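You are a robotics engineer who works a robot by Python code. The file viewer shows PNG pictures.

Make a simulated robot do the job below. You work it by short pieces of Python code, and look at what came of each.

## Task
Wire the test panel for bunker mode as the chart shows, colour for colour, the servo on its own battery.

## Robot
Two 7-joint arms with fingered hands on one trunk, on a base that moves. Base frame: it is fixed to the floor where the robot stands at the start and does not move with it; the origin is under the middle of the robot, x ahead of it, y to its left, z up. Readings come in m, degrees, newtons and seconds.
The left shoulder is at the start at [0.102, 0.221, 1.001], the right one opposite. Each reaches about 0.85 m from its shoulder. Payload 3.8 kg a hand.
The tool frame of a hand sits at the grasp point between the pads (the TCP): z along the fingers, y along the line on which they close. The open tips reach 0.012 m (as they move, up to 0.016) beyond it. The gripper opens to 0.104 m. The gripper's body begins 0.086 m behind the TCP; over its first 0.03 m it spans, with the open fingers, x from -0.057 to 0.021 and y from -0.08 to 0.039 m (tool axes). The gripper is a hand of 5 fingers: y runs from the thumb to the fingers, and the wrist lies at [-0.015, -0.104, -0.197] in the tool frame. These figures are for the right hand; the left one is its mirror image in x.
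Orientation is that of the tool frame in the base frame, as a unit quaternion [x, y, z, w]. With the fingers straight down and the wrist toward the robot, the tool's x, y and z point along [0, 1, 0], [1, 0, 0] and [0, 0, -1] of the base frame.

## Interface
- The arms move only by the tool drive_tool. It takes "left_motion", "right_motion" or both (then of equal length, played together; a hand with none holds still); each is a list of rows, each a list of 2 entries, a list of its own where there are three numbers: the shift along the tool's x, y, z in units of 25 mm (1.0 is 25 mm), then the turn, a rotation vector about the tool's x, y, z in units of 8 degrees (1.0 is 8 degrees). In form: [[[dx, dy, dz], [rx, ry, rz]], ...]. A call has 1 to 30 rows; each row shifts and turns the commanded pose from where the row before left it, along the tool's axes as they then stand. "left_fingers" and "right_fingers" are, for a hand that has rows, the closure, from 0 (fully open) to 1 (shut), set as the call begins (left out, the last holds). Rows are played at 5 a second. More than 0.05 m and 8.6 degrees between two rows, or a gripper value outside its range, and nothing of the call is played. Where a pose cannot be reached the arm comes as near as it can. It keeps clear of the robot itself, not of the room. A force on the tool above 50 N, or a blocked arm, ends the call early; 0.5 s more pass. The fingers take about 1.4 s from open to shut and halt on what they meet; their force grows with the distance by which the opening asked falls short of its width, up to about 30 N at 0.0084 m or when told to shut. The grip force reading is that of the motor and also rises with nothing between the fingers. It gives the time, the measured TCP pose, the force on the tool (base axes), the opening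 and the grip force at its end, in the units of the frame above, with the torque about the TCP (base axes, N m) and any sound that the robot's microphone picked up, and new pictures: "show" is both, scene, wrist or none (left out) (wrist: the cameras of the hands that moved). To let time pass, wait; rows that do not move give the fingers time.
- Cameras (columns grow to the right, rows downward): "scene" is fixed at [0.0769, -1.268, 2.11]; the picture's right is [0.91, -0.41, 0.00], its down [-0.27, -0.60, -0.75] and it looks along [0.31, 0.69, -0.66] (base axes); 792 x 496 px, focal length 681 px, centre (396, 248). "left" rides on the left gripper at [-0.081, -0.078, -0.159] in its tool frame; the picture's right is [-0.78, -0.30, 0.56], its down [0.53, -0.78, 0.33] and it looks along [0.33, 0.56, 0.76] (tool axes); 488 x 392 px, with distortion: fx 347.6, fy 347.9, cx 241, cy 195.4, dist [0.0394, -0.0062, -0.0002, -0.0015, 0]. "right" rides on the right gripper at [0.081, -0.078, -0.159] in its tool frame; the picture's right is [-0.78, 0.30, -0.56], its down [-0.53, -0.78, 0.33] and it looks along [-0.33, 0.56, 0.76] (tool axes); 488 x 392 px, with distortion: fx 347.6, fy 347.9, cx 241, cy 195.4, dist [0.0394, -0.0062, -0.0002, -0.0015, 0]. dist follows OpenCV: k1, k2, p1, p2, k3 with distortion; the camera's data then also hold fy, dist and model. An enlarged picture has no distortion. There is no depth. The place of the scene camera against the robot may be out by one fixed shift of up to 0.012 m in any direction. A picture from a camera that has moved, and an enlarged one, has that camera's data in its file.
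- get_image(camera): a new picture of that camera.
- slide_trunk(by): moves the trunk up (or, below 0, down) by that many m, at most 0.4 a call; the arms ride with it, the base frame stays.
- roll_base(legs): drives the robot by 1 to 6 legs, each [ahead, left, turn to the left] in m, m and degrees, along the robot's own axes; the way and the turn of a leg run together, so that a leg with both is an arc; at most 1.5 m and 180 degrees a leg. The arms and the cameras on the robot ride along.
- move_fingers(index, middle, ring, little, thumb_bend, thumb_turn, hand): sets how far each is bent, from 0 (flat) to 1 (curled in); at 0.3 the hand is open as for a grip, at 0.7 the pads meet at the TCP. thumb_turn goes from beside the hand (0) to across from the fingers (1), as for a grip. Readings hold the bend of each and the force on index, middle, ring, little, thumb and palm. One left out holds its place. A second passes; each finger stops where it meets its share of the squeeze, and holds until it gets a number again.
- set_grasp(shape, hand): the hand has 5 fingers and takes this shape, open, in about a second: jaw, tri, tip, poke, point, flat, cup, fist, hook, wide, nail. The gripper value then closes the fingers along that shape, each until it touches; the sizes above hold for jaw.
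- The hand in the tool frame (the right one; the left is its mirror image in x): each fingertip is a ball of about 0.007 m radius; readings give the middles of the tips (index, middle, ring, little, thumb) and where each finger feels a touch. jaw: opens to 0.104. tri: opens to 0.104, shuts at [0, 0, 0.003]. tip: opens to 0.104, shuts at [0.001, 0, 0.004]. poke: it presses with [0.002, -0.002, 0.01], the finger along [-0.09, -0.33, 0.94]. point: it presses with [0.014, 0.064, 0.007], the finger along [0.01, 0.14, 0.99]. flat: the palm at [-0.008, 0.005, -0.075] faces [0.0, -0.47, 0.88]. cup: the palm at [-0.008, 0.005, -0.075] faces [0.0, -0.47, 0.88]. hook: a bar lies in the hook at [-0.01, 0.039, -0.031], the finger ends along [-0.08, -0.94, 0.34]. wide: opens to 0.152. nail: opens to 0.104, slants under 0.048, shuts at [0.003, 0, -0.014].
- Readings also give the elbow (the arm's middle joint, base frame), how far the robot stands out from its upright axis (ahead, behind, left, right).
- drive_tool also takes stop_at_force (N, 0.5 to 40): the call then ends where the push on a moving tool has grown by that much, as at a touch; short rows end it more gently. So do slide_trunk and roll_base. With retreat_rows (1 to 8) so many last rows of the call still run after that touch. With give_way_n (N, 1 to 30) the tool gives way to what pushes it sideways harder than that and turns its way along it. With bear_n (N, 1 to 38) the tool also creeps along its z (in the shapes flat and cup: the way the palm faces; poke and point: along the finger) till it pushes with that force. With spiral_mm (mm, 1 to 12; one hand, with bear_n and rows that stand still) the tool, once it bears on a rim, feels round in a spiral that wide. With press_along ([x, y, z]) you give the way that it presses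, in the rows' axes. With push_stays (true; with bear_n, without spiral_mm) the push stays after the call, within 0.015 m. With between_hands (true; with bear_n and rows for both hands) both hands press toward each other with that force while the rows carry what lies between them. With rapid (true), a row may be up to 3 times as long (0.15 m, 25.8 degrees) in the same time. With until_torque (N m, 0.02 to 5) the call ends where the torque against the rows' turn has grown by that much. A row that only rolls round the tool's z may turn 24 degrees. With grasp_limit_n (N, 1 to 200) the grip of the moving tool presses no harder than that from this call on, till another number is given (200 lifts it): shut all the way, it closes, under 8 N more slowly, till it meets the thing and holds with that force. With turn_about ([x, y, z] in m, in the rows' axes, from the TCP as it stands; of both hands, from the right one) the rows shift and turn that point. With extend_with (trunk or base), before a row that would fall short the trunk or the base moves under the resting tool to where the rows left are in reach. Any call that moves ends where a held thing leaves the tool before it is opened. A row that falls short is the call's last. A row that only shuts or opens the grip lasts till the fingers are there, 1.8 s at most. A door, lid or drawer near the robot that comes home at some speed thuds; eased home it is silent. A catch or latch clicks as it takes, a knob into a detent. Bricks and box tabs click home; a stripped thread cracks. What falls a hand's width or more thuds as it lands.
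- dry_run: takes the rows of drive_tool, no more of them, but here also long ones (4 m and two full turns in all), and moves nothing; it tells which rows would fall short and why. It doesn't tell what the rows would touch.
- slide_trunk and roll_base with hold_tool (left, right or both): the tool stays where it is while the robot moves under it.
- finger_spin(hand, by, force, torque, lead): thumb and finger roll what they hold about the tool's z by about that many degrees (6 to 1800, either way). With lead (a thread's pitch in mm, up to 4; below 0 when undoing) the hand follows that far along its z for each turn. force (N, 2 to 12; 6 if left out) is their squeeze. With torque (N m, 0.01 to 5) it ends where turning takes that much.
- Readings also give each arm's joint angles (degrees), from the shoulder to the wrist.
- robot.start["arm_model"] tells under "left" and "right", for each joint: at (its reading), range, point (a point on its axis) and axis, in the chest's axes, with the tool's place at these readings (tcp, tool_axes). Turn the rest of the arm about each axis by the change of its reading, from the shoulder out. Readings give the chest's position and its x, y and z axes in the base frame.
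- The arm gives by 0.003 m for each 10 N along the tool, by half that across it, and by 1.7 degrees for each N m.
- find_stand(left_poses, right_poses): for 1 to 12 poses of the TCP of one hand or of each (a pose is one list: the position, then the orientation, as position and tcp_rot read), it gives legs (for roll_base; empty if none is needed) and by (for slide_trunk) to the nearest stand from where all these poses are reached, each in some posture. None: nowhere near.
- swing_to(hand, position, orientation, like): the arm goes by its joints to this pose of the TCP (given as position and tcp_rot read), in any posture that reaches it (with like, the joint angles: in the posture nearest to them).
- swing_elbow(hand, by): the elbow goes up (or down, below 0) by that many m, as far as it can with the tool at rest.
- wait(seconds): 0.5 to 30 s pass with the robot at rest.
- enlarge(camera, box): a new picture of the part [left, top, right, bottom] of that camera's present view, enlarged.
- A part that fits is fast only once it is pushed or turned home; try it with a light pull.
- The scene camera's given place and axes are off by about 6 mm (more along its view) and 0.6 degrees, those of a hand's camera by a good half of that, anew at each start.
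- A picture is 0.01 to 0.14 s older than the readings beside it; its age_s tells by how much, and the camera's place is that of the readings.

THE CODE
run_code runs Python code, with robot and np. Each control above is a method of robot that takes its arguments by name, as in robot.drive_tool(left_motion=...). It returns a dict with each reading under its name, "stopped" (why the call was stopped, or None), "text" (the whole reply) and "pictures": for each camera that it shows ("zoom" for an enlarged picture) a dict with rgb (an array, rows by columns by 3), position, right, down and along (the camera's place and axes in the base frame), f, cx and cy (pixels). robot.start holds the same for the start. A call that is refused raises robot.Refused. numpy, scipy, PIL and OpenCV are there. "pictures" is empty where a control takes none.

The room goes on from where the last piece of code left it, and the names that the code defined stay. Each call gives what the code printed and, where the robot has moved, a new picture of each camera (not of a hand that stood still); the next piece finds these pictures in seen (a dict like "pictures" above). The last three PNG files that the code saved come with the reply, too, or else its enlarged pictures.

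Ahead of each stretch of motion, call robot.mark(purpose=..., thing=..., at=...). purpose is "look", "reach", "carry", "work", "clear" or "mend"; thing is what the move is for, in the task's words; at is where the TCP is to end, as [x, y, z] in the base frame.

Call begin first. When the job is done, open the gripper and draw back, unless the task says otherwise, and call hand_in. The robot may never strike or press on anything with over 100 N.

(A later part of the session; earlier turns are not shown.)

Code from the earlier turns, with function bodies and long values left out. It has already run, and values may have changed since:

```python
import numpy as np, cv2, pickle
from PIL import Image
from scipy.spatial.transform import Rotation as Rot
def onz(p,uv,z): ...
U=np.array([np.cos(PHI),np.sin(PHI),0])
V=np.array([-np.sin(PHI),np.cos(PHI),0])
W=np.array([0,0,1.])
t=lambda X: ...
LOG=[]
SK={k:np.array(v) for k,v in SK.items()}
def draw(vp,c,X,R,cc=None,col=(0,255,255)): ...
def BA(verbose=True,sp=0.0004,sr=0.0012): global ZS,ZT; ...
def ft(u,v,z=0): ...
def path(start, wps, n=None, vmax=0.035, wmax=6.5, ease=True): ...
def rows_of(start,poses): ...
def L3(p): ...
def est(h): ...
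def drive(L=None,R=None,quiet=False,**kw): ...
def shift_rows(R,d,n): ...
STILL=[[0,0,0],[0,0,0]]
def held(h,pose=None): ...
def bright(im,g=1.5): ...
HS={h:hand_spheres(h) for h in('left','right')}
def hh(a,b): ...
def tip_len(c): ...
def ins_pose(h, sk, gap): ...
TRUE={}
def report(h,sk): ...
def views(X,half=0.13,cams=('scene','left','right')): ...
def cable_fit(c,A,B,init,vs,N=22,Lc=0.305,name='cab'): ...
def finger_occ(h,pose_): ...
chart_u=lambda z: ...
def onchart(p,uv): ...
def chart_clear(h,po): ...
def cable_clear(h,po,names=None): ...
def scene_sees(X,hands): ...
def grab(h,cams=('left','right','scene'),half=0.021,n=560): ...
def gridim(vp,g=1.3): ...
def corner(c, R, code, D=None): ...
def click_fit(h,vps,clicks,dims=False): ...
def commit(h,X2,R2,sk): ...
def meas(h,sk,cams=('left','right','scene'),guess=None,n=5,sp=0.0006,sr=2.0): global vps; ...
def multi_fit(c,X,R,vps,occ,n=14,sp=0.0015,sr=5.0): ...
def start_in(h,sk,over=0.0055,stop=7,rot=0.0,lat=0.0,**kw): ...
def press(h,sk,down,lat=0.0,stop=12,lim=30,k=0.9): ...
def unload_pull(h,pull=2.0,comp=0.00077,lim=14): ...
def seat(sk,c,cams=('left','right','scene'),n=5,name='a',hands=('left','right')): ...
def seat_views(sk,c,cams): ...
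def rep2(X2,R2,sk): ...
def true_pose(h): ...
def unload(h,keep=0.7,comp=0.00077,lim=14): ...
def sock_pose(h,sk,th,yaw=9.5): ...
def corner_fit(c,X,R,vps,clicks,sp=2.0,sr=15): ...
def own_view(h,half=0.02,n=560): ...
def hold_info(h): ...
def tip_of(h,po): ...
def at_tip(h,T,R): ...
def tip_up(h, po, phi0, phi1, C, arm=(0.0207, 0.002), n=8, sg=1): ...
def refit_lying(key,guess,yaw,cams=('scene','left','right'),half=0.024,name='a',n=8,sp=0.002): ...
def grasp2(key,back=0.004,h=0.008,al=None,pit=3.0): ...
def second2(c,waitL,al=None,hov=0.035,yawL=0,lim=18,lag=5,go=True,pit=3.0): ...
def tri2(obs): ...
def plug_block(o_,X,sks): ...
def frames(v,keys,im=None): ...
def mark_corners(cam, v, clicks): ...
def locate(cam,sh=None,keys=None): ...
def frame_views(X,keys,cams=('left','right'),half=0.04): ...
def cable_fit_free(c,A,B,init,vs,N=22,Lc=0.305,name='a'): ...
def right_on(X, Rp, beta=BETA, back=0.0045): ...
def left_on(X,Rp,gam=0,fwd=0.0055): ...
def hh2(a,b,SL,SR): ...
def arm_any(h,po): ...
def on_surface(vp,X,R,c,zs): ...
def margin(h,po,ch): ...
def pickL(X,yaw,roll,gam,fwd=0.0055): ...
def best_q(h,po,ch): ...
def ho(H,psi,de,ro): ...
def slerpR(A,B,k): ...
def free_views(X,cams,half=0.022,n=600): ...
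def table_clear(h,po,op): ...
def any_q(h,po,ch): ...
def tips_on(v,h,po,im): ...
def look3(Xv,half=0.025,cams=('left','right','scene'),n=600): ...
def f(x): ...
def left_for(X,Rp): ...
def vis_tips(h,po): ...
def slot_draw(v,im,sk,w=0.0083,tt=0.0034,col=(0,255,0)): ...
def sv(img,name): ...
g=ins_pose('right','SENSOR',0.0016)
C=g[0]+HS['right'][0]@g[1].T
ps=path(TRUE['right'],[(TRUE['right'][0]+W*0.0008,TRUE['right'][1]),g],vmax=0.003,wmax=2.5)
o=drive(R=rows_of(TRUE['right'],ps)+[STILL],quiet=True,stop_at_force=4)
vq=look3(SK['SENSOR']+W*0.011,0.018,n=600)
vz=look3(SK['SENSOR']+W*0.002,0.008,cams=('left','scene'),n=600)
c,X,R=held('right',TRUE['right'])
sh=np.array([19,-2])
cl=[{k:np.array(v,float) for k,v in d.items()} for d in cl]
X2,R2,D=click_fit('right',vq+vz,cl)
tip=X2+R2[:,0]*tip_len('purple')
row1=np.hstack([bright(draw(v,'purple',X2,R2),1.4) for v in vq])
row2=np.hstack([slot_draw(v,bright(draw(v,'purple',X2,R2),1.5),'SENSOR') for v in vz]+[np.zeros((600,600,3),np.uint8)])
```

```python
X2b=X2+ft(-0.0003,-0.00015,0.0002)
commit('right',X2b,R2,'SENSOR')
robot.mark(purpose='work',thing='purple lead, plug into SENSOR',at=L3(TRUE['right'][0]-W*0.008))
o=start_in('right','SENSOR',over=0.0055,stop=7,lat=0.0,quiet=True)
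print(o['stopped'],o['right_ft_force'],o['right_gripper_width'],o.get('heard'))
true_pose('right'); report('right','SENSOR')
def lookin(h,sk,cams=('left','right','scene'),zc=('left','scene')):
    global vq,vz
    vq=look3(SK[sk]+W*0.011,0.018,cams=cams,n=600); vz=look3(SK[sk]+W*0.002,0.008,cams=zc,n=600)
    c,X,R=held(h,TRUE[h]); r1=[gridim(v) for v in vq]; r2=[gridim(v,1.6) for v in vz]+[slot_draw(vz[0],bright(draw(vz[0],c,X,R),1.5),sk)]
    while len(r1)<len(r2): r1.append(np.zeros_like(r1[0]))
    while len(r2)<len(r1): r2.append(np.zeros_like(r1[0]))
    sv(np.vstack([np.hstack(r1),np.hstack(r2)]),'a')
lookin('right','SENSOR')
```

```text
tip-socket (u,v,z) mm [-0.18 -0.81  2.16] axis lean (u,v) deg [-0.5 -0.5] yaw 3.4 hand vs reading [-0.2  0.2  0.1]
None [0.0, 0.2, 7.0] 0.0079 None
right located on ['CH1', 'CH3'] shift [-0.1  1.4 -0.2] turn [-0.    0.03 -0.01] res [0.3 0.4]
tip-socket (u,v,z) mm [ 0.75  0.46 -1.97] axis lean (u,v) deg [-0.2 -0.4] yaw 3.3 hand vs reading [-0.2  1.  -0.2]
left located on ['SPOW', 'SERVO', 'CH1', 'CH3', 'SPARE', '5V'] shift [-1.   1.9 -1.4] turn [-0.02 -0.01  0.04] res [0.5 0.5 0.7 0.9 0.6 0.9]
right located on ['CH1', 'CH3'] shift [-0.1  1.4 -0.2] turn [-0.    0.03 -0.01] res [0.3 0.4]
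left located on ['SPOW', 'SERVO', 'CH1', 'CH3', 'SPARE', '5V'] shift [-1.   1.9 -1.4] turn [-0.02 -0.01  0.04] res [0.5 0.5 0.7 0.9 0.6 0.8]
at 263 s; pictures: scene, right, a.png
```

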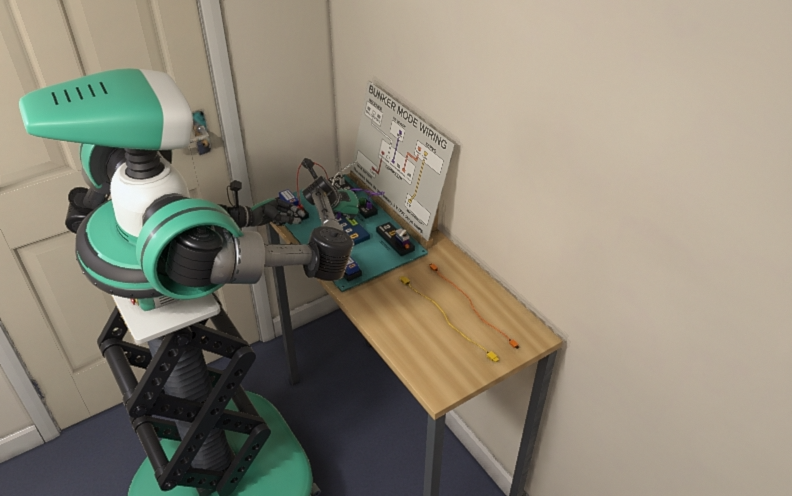

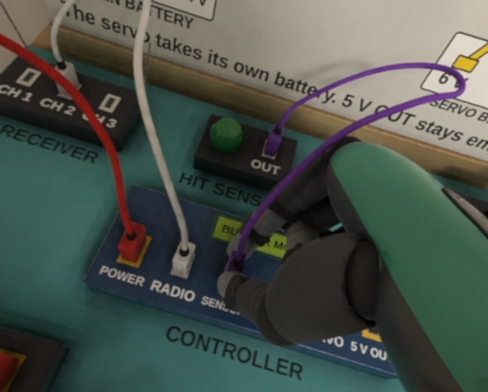

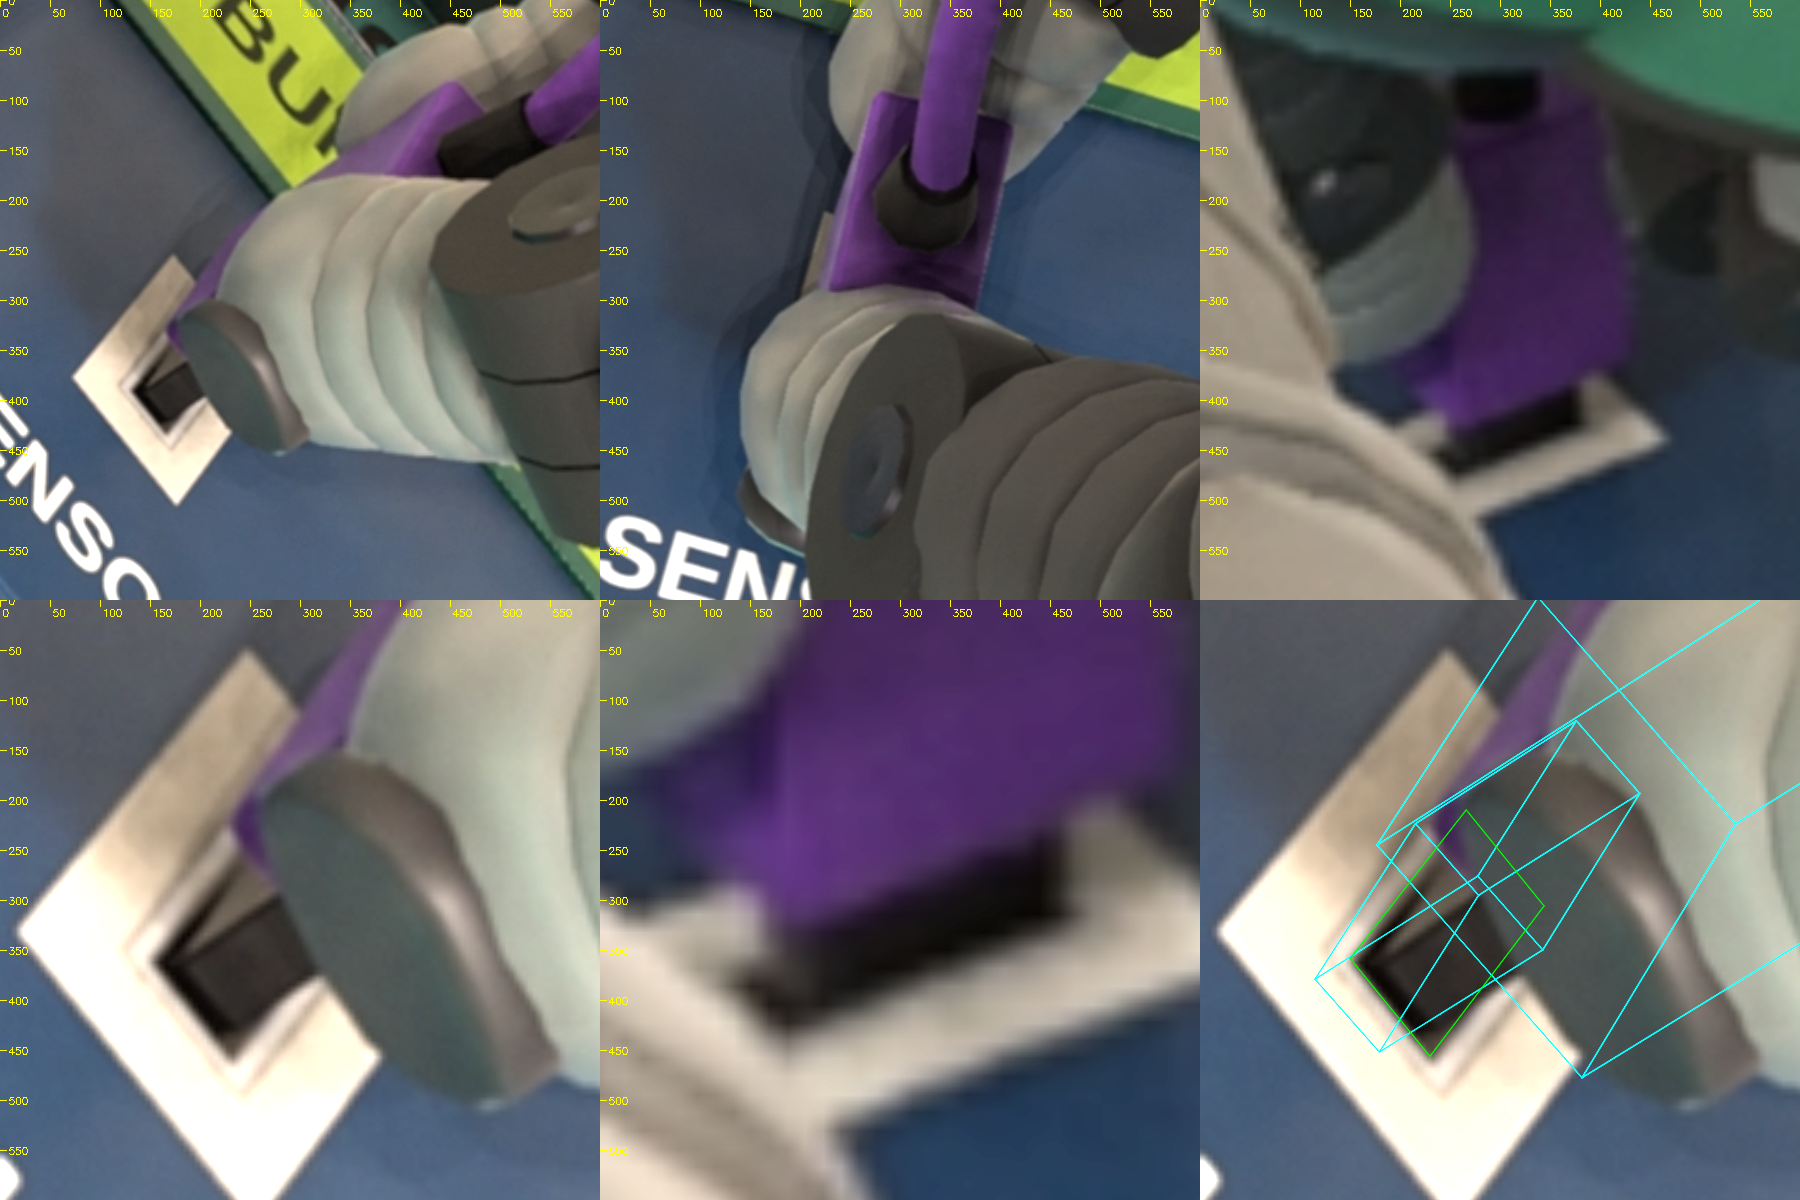

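```python
for uv in [(168,357),(229,435)]:
    print([ (t(onz(vz[0],np.array(uv,float),ZS+dz)-SK['SENSOR'])*1e3).round(2) for dz in (0.0,-0.0005,-0.001)])
sh=np.array([0,12])
cl=[{'T++':(452,81)},{'T++':(276,91),'T+-':(413,121)},{'B--':np.array((260,432))+sh*0.444,'B+-':np.array((434,360))+sh*0.444},
    {'N-+':(168,357),'N--':(229,435),'B-+':(230,222)},{}]
cl=[{k:np.array(v,float) for k,v in d.items()} for d in cl]
X2,R2,D=click_fit('right',vq+vz,cl)
tip=X2+R2[:,0]*tip_len('purple'); print((t(tip-SK['SENSOR'])*1e3).round(2),np.degrees(t(R2[:,0])[:2]).round(1),np.degrees(R2[:,1]@V))
row1=np.hstack([bright(draw(v,'purple',X2,R2),1.4) for v in vq]); row2=np.hstack([slot_draw(v,bright(draw(v,'purple',X2,R2),1.5),'SENSOR') for v in vz]+[np.zeros((600,600,3),np.uint8)])
sv(np.vstack([row1,row2]),'a')
for o_ in LOG[-60:]:
    pass
print(type(LOG[-1]), [ (round(l['clock'],1), l.get('heard'), l['right_ft_force'][2], l['right_position'][2]) for l in LOG if l.get('heard')])
```

```text
[array([-3.5 ,  1.34,  0.  ]), array([-2.83,  1.19, -0.5 ]), array([-2.16,  1.05, -1.  ])]
[array([-3.58, -1.32,  0.  ]), array([-2.91, -1.47, -0.5 ]), array([-2.24, -1.63, -1.  ])]
click rms mm 0.28 
[ 0.81 -0.   -0.61] [ 0.3 -2.4] 2.4695508216309343
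<class 'dict'> [(50.8, 'snap', -0.2, 0.9663), (67.0, 'snap', 18.3, 0.8874), (121.4, 'snap', 0.0, 0.9404), (135.5, 'snap', 2.5, 0.8939), (152.9, 'pop', -0.1, 0.9085), (158.7, 'snap', 13.6, 0.891), (212.3, 'snap', 0.4, 0.9435)]
at 263 s; pictures: a.png
```

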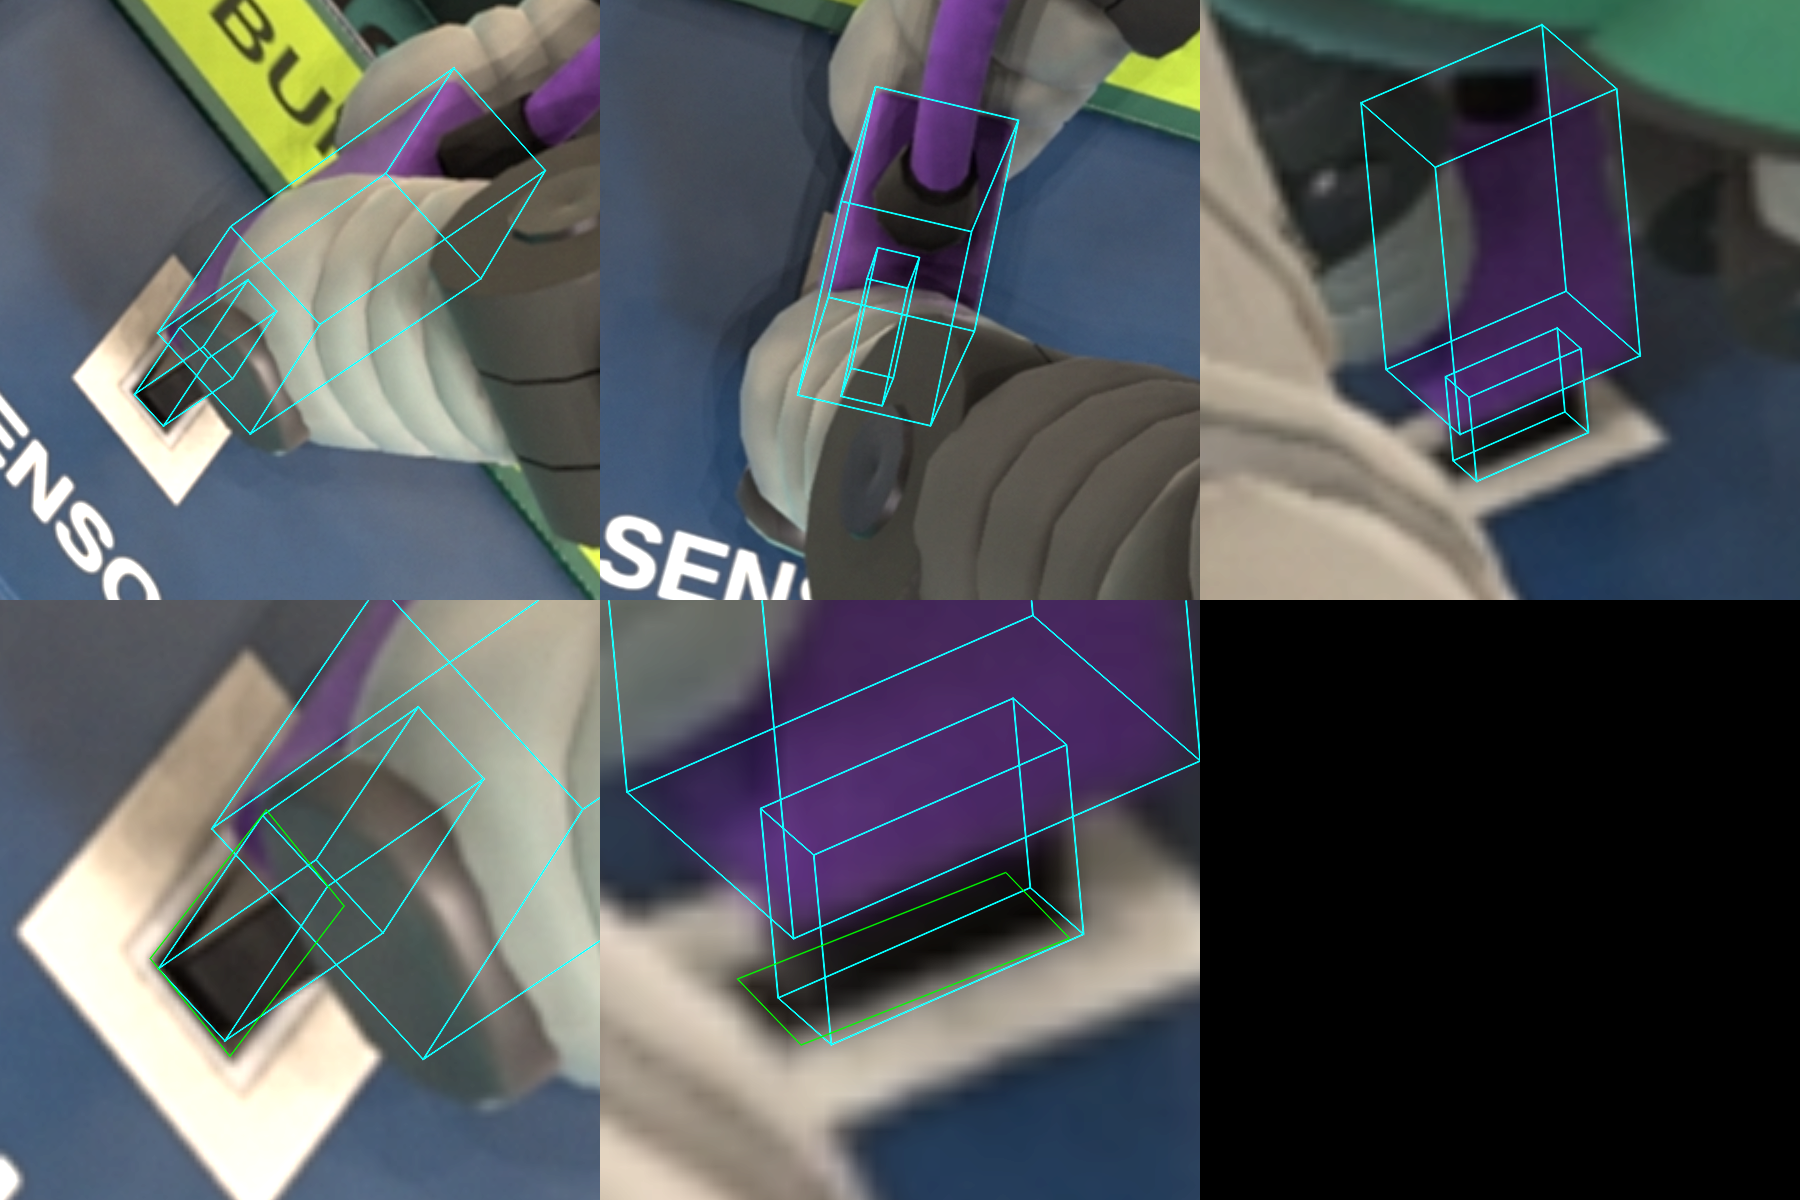

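```python
Rt=TRUE['right'][1]
robot.mark(purpose='mend',thing='purple lead, plug into SENSOR',at=L3(TRUE['right'][0]+W*0.004))
rows=shift_rows(Rt,W*0.0052,2)+shift_rows(Rt,W*0.0006-U*0.0009,1)+[STILL]
o=drive(R=rows,quiet=True)
print(o['stopped'],o['right_ft_force'],o['right_gripper_width'],o.get('heard'))
true_pose('right'); report('right','SENSOR')
lookin('right','SENSOR')
```

```text
None [0.3, 0.5, 0.1] 0.0077 None
right located on ['CH3'] shift [-0.2 -0.1 -0.2] turn [ 0.01 -0.    0.  ] res [0.]
tip-socket (u,v,z) mm [-0.23 -0.05  0.29] axis lean (u,v) deg [-0.4 -0.5] yaw 3.4 hand vs reading [-0.3 -0.1 -0.1]
left located on ['SPOW', 'SERVO', 'CH1', 'CH3', 'SPARE', '5V'] shift [-1.8  1.1 -1. ] turn [-0.    0.03  0.02] res [0.3 0.6 0.6 0.9 0.4 0.7]
right located on ['CH3'] shift [-0.2 -0.1 -0.2] turn [ 0.01 -0.    0.  ] res [0.]
left located on ['SPOW', 'SERVO', 'CH1', 'CH3', 'SPARE', '5V'] shift [-1.7  1.1 -1. ] turn [-0.    0.03  0.02] res [0.3 0.6 0.6 0.9 0.4 0.7]
at 264 s; pictures: scene, a.png
```

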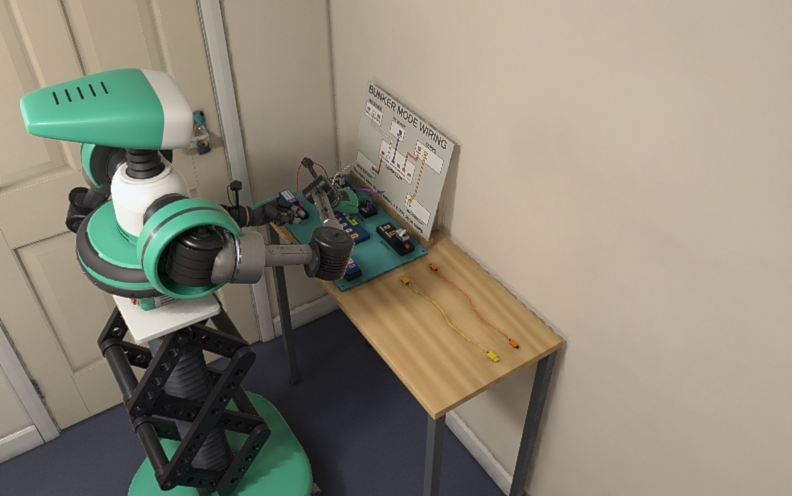

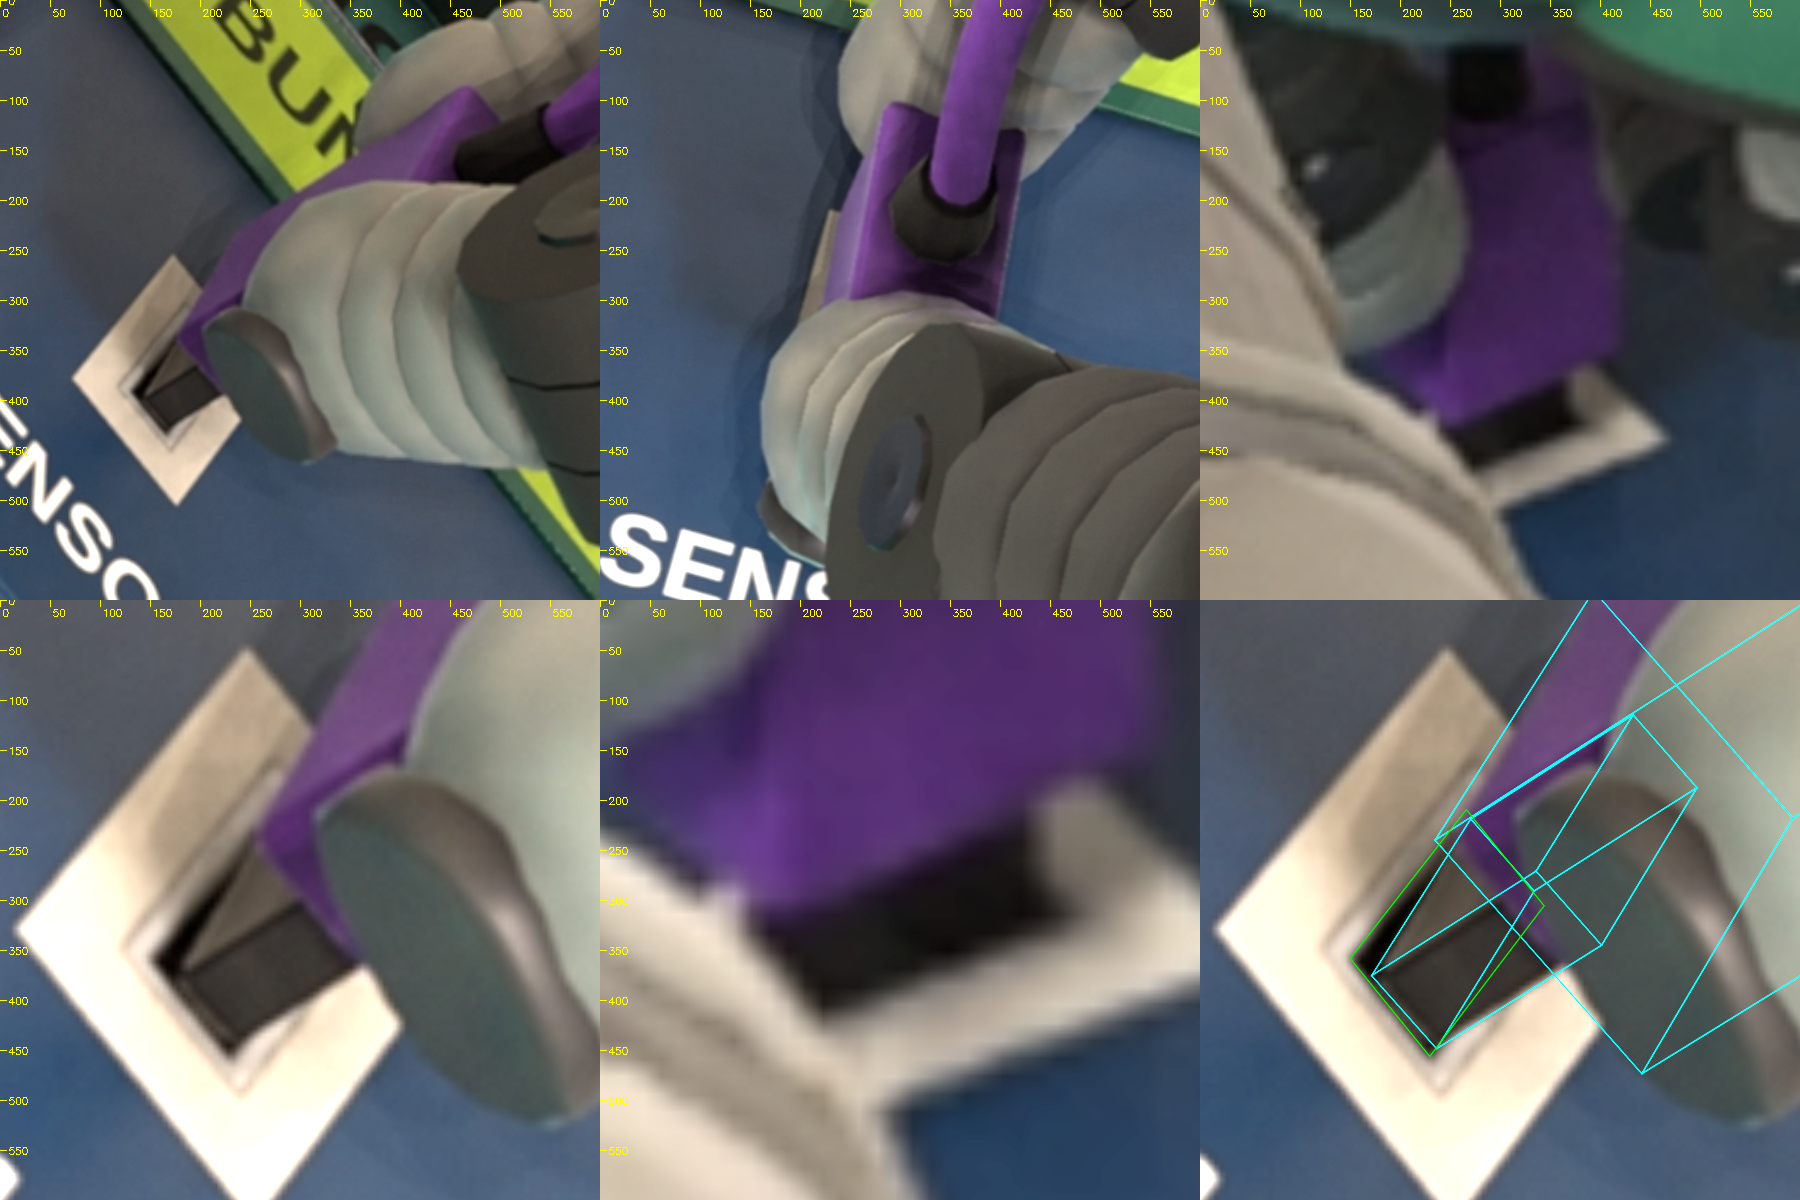

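```python
Rt=TRUE['right'][1]
robot.mark(purpose='work',thing='purple lead, plug into SENSOR',at=L3(TRUE['right'][0]-W*0.007))
rows=shift_rows(Rt,-W*0.0075+V*0.0001-U*0.0003,6)
o=drive(R=rows,quiet=True,stop_at_force=7)
print(o['stopped'],o['right_ft_force'],o['right_gripper_width'],o.get('heard'))
true_pose('right'); report('right','SENSOR')
lookin('right','SENSOR')
```

```text
stopped in row 6 (right hand): the force on the tool changed by as much as was asked; the commanded pose now lies on the row's line, as far along as the tool got [0.8, -0.3, 2.4] 0.0077 None
right located on ['CH1', 'CH3'] shift [ 0.1 -0.3 -1.6] turn [ 0.05 -0.04 -0.01] res [0.4 0.4]
tip-socket (u,v,z) mm [ 0.22 -0.4  -1.78] axis lean (u,v) deg [-0.4 -0.5] yaw 3.3 hand vs reading [-0.2 -0.4 -1.1]
left located on ['SPOW', 'SERVO', 'CH1', 'CH3', 'SPARE', '5V'] shift [-1.7  1.  -1. ] turn [-0.    0.03  0.03] res [0.3 0.5 0.6 0.9 0.4 0.6]
right located on ['CH1', 'CH3'] shift [ 0.1 -0.3 -1.6] turn [ 0.05 -0.04 -0.01] res [0.4 0.4]
left located on ['SPOW', 'SERVO', 'CH1', 'CH3', 'SPARE', '5V'] shift [-1.7  1.  -1. ] turn [-0.    0.03  0.03] res [0.3 0.5 0.6 0.9 0.4 0.5]
at 266 s; pictures: scene, a.png
```

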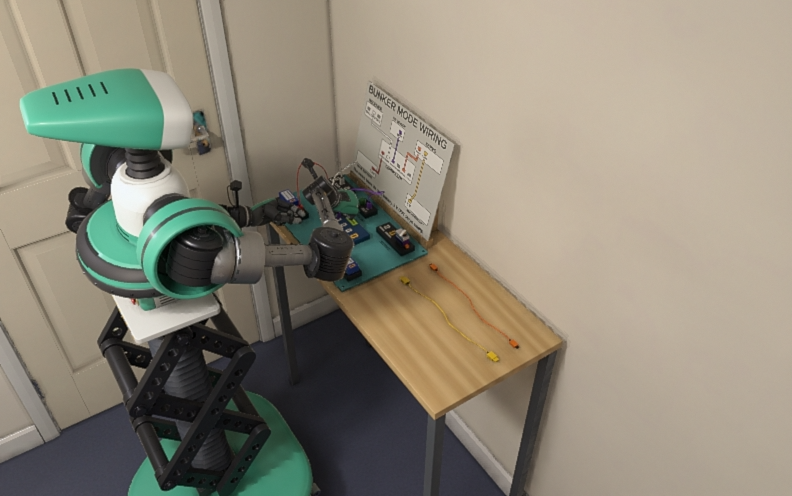

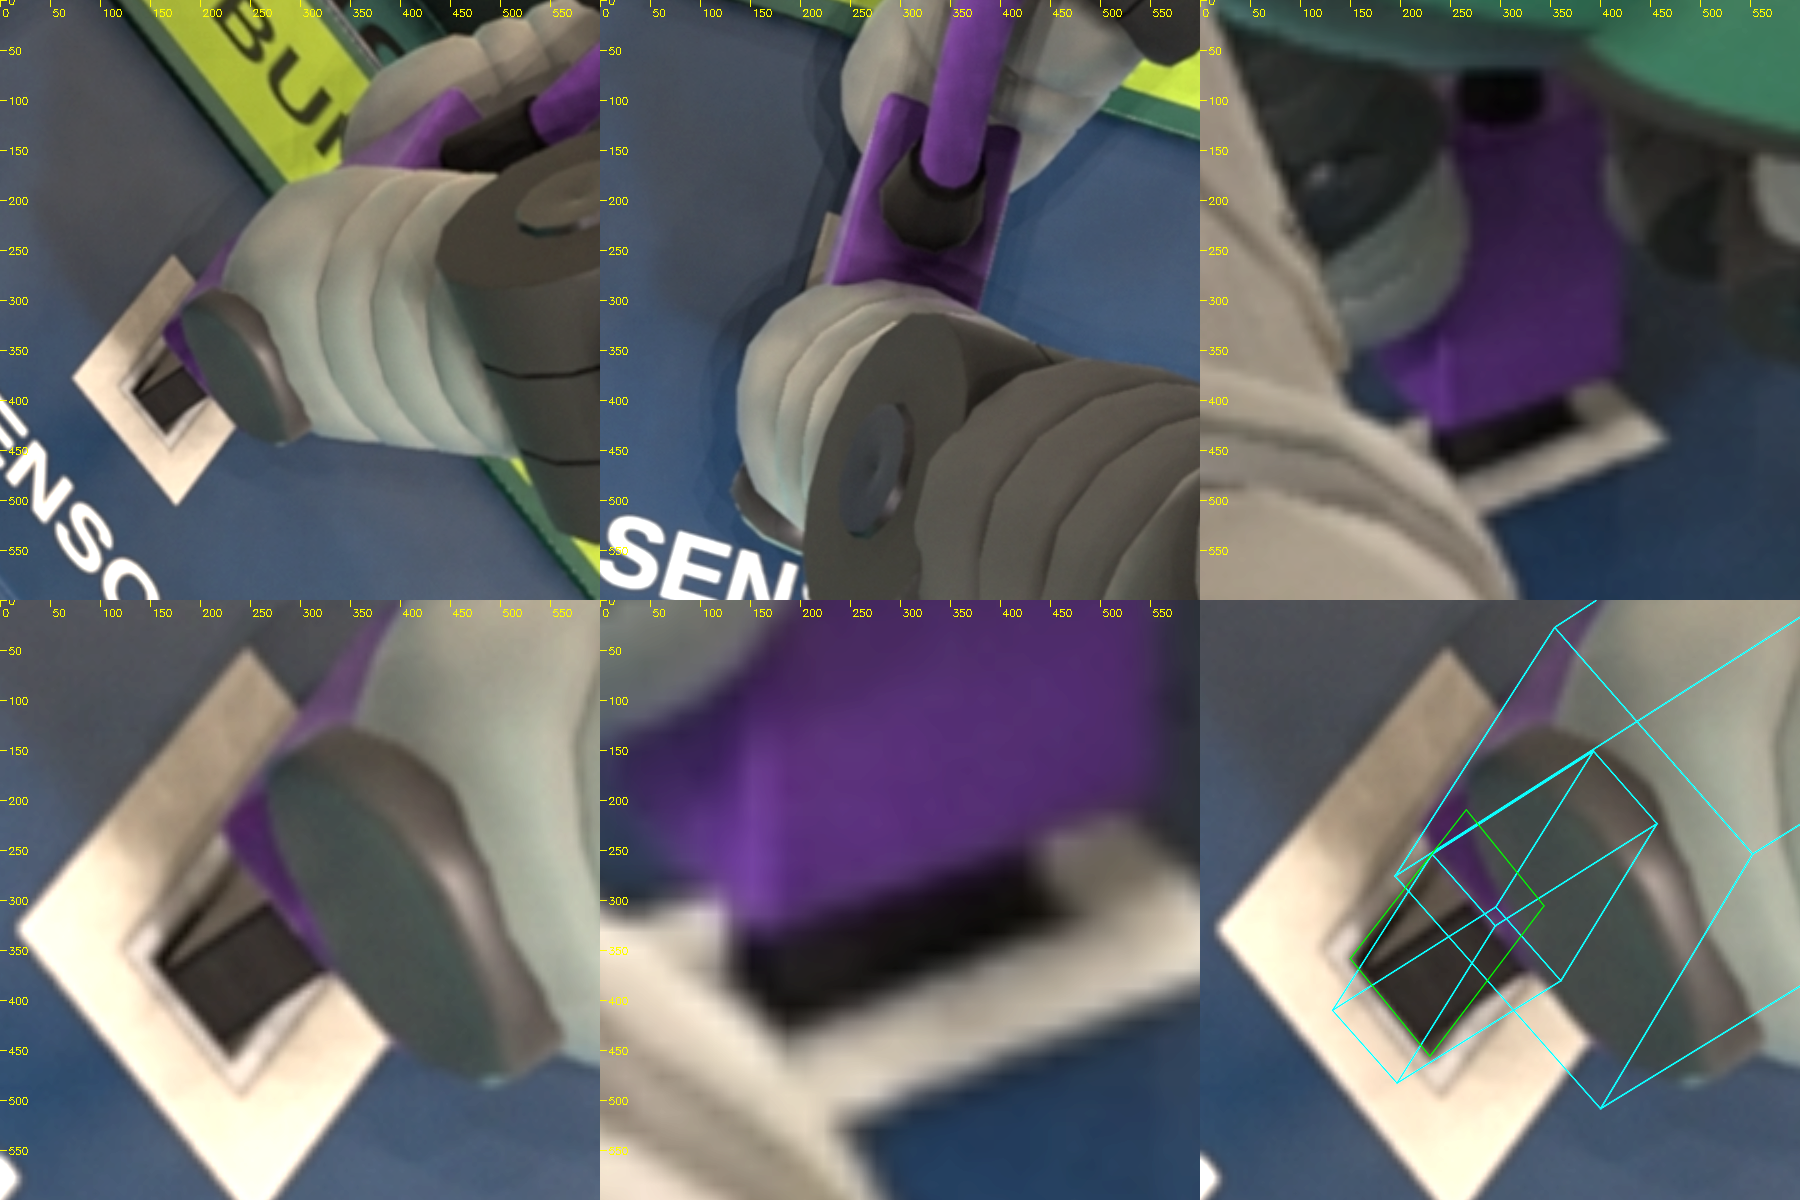

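```python
sh=np.array([0,12])
cl=[{'T++':(455,88)},{'T++':(287,92),'T+-':(421,126)},{'B--':np.array((248,432))+sh*0.444,'B+-':np.array((422,366))+sh*0.444},
    {'B-+':(220,225),'N-+':(140,385),'N--':(200,460)},{}]
cl=[{k:np.array(v,float) for k,v in d.items()} for d in cl]
X2,R2,D=click_fit('right',vq+vz,cl)
tip=X2+R2[:,0]*tip_len('purple'); print((t(tip-SK['SENSOR'])*1e3).round(2),np.degrees(t(R2[:,0])[:2]).round(1),np.degrees(R2[:,1]@V))
commit('right',X2,R2,'SENSOR')
lean=np.degrees(t(R2[:,0])[:2])
if np.abs(lean).max()<6:
    robot.mark(purpose='work',thing='purple lead, plug into SENSOR',at=L3(TRUE['right'][0]-W*0.008))
    o=press('right','SENSOR',0.017,lat=-0.03,stop=13,lim=24,k=0.7)
    true_pose('right'); report('right','SENSOR')
    lookin('right','SENSOR')
```

```text
click rms mm 0.15 
[-0.52  0.19 -0.86] [-3.3 -0.7] 2.1337290149086474
tip-socket (u,v,z) mm [-0.52  0.19 -0.86] axis lean (u,v) deg [-3.3 -0.7] yaw 2.1 hand vs reading [-0.2 -0.4 -1.1]
t 268.8 stopped stopped in row 10 (right hand): the force on the tool changed by as much as was asked; the commanded pose now lies on the row's line, as far along as the tool got
  right p [0.5632, 0.2086, 0.8956] F [0.4, 1.1, 0.0] T [0.02, 0.01, 0.02] w 0.0065 gf 24.0 ff [22.4, 0.1, 0.0, 0.1, 21.7, 0.1]
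     q [69.3, 9.5, -90.9, 78.2, 33.4, -54.2, 97.5] elbow(t) [ 0.35 -0.27  1.14] tips [0.0009, 0.01, 0.0046] [-0.0008, -0.0114, 0.0028]
  extra {'right_touch': [[0.0007, 0.0069, 0.004], None, None, None, [-0.0009, -0.006, 0.0026]], "right joints allow a turn about the tool's z of": [70.0, -50.0], 'heard': 'snap', 'stopped in row 10 (right hand)': "the force on the tool changed by as much as was asked; the commanded pose now lies on the row's line, as far along as the tool got"}
right located on ['CH1', 'CH3'] shift [ 1.1 -0.3 -0.3] turn [-0.01 -0.04 -0.03] res [0.3 0.3]
tip-socket (u,v,z) mm [-0.79  0.62 -4.86] axis lean (u,v) deg [-3.2 -0.5] yaw 2.1 hand vs reading [ 0.8 -0.3 -0.2]
left located on ['SPOW', 'SERVO', 'CH1', 'CH3', 'SPARE', '5V'] shift [-1.7  1.1 -1.1] turn [-0.    0.03  0.03] res [0.3 0.4 0.6 0.9 0.5 0.5]
right located on ['CH1', 'CH3'] shift [ 1.1 -0.3 -0.3] turn [-0.01 -0.04 -0.03] res [0.3 0.3]
left located on ['SPOW', 'SERVO', 'CH1', 'CH3', 'SPARE', '5V'] shift [-1.7  1.1 -1.1] turn [-0.    0.03  0.03] res [0.3 0.4 0.6 0.9 0.5 0.6]
at 269 s; pictures: scene, right, a.png
```

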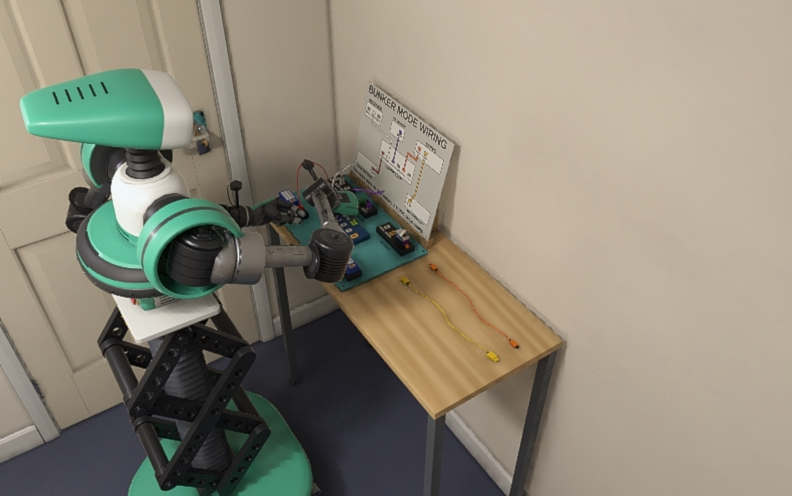

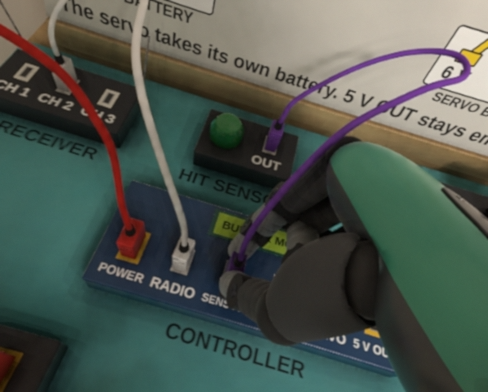

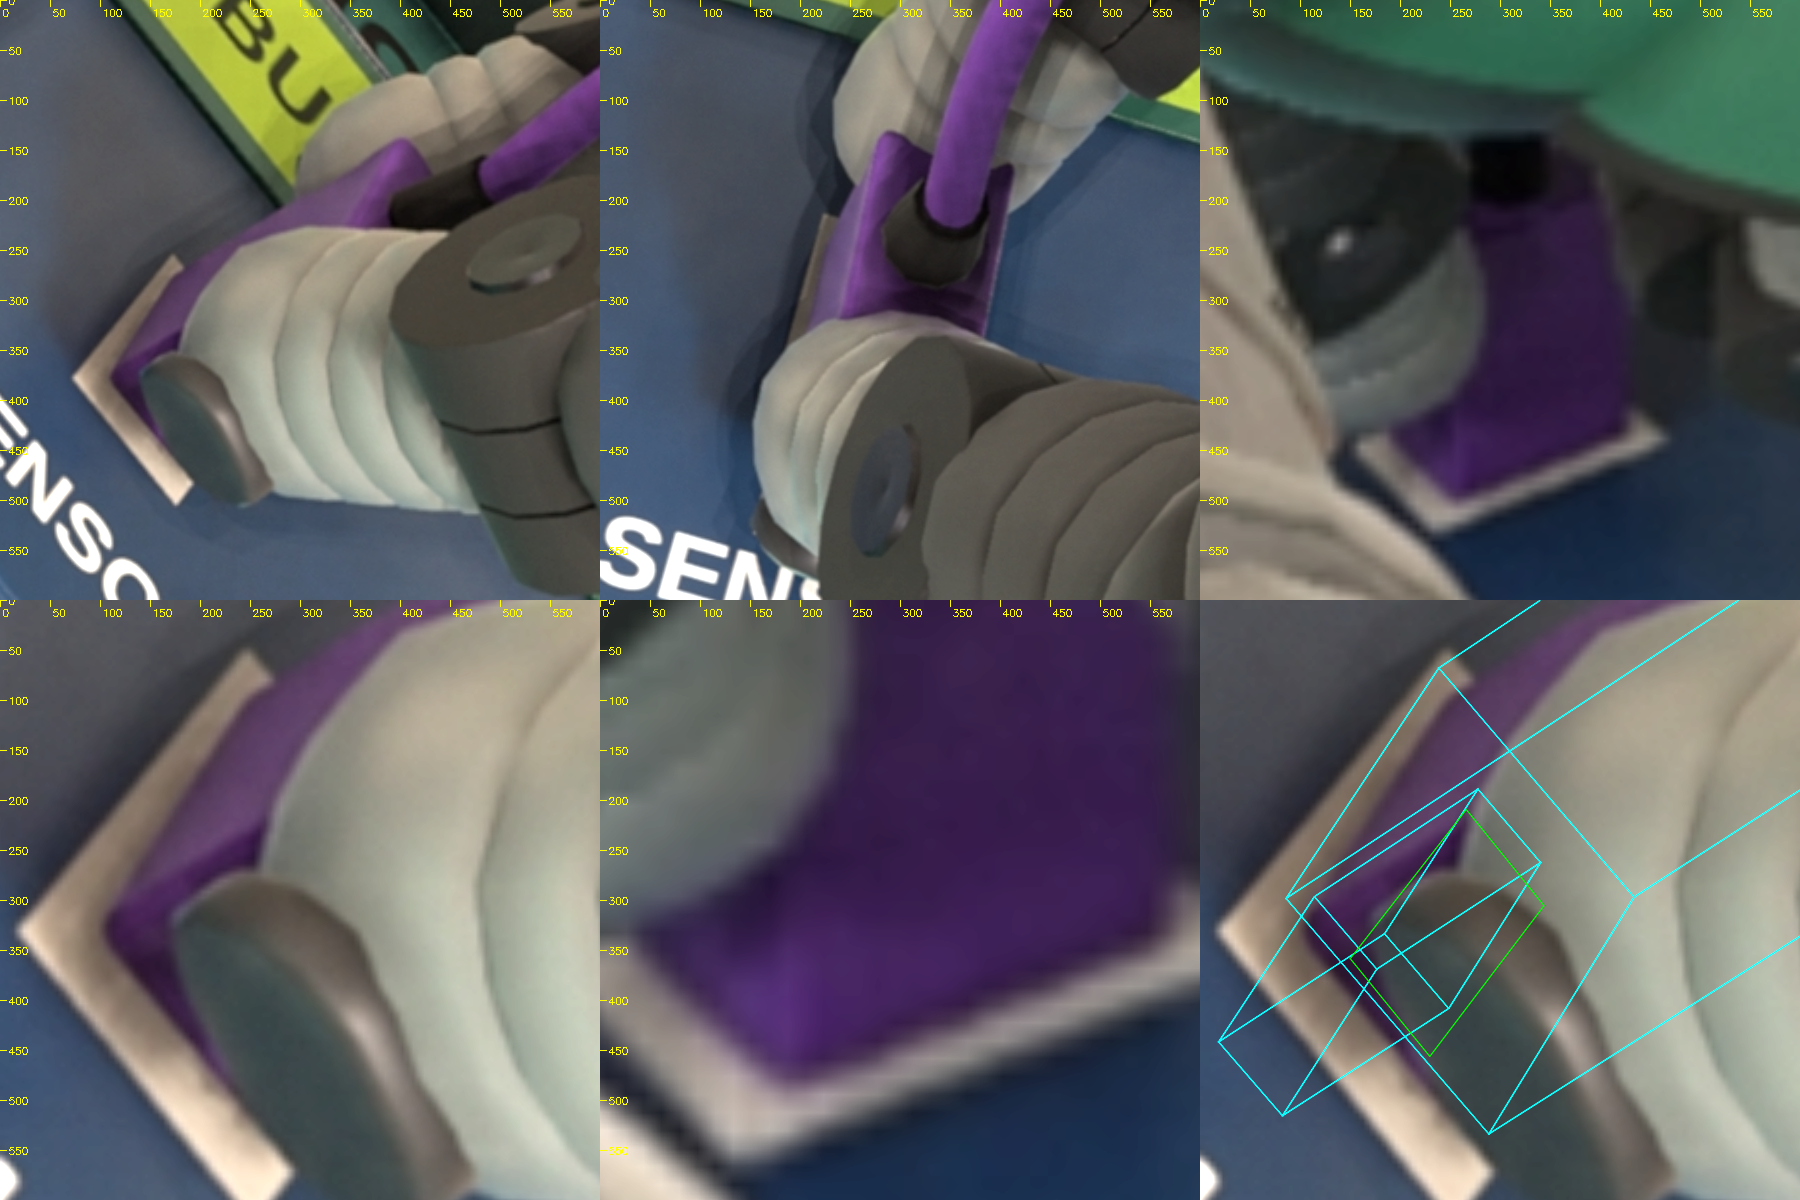

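```python
seat('SENSOR','purple')
vs=views(ft(0.64,0.09,0.96),0.12)
```

```text
left located on ['SPOW', 'SERVO', 'CH1', 'CH3', 'SPARE', '5V'] shift [-1.7  1.1 -1.1] turn [-0.    0.03  0.03] res [0.3 0.4 0.6 0.9 0.4 0.5]
right located on ['CH1', 'CH3'] shift [ 1.1 -0.3 -0.3] turn [-0.01 -0.04 -0.03] res [0.3 0.3]
scores [98, 94, 94, 93, 93]
SENSOR purple body bottom over socket (u,v,z) mm [-0.11  0.15  0.36] lean [-3.8  0.5] yaw 3.4
at 269 s; pictures: a.png
```

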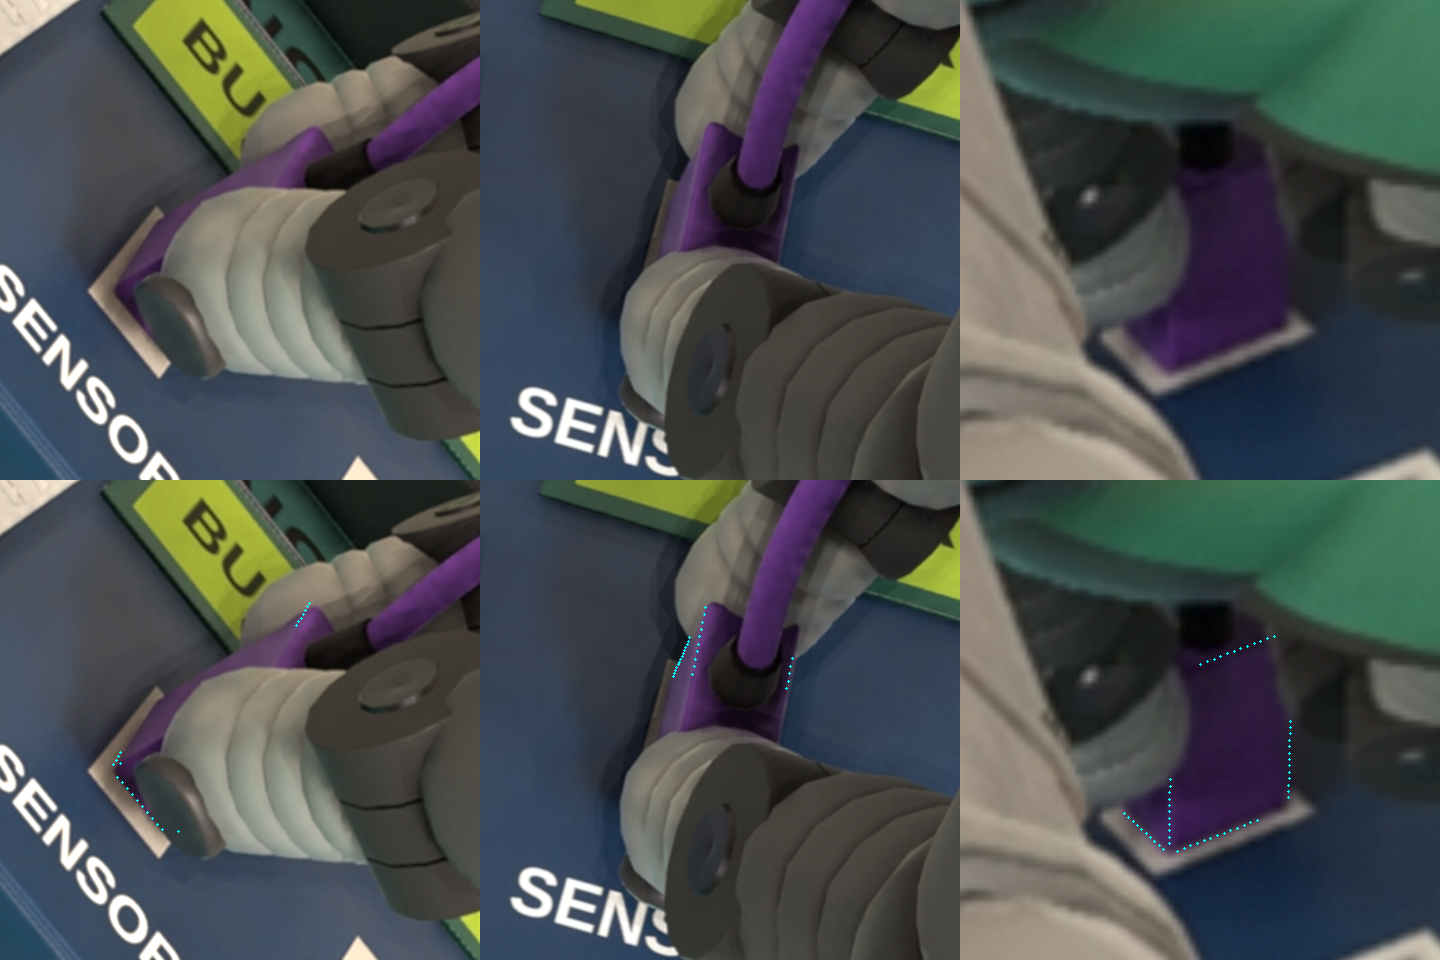

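```python
A=SK['SENSOR']+W*0.026; B=SK['OUT']+W*0.026
pr=vs[[v['cam'] for v in vs].index('right')] if 'cam' in vs[0] else vs[2]
ims=[cv2.resize(bright(v['rgb'],1.2),(int(v['rgb'].shape[1]*560/v['rgb'].shape[0]),560)) for v in vs]
sv(np.vstack([np.hstack([ims[0],np.zeros((560,ims[1].shape[1]*2-ims[0].shape[1],3),np.uint8)]),np.hstack(ims[1:])]),'b')
print([v['rgb'].shape for v in vs])
init=[ft(0.60,0.105,0.95),ft(0.64,0.06,0.985),ft(0.68,0.04,0.985),ft(0.70,0.07,0.96)]
cb=cable_fit('purple',A,B,init,vs,name='a'); print(np.array([t(x) for x in cb]).round(3))
```

```text
[(496, 792, 3), (392, 488, 3), (392, 488, 3)]
[[0.587 0.114 0.903]
 [0.59  0.113 0.917]
 [0.595 0.111 0.93 ]
 [0.6   0.109 0.943]
 [0.607 0.106 0.955]
 [0.613 0.101 0.967]
 [0.621 0.094 0.977]
 [0.628 0.085 0.984]
 [0.636 0.074 0.989]
 [0.645 0.063 0.991]
 [0.655 0.053 0.99 ]
 [0.666 0.044 0.988]
 [0.679 0.04  0.984]
 [0.692 0.042 0.979]
 [0.702 0.049 0.973]
 [0.707 0.059 0.964]
 [0.708 0.071 0.956]
 [0.705 0.082 0.947]
 [0.7   0.092 0.939]
 [0.696 0.101 0.929]
 [0.692 0.107 0.917]
 [0.691 0.11  0.903]]
at 269 s; pictures: b.png, a.png
```

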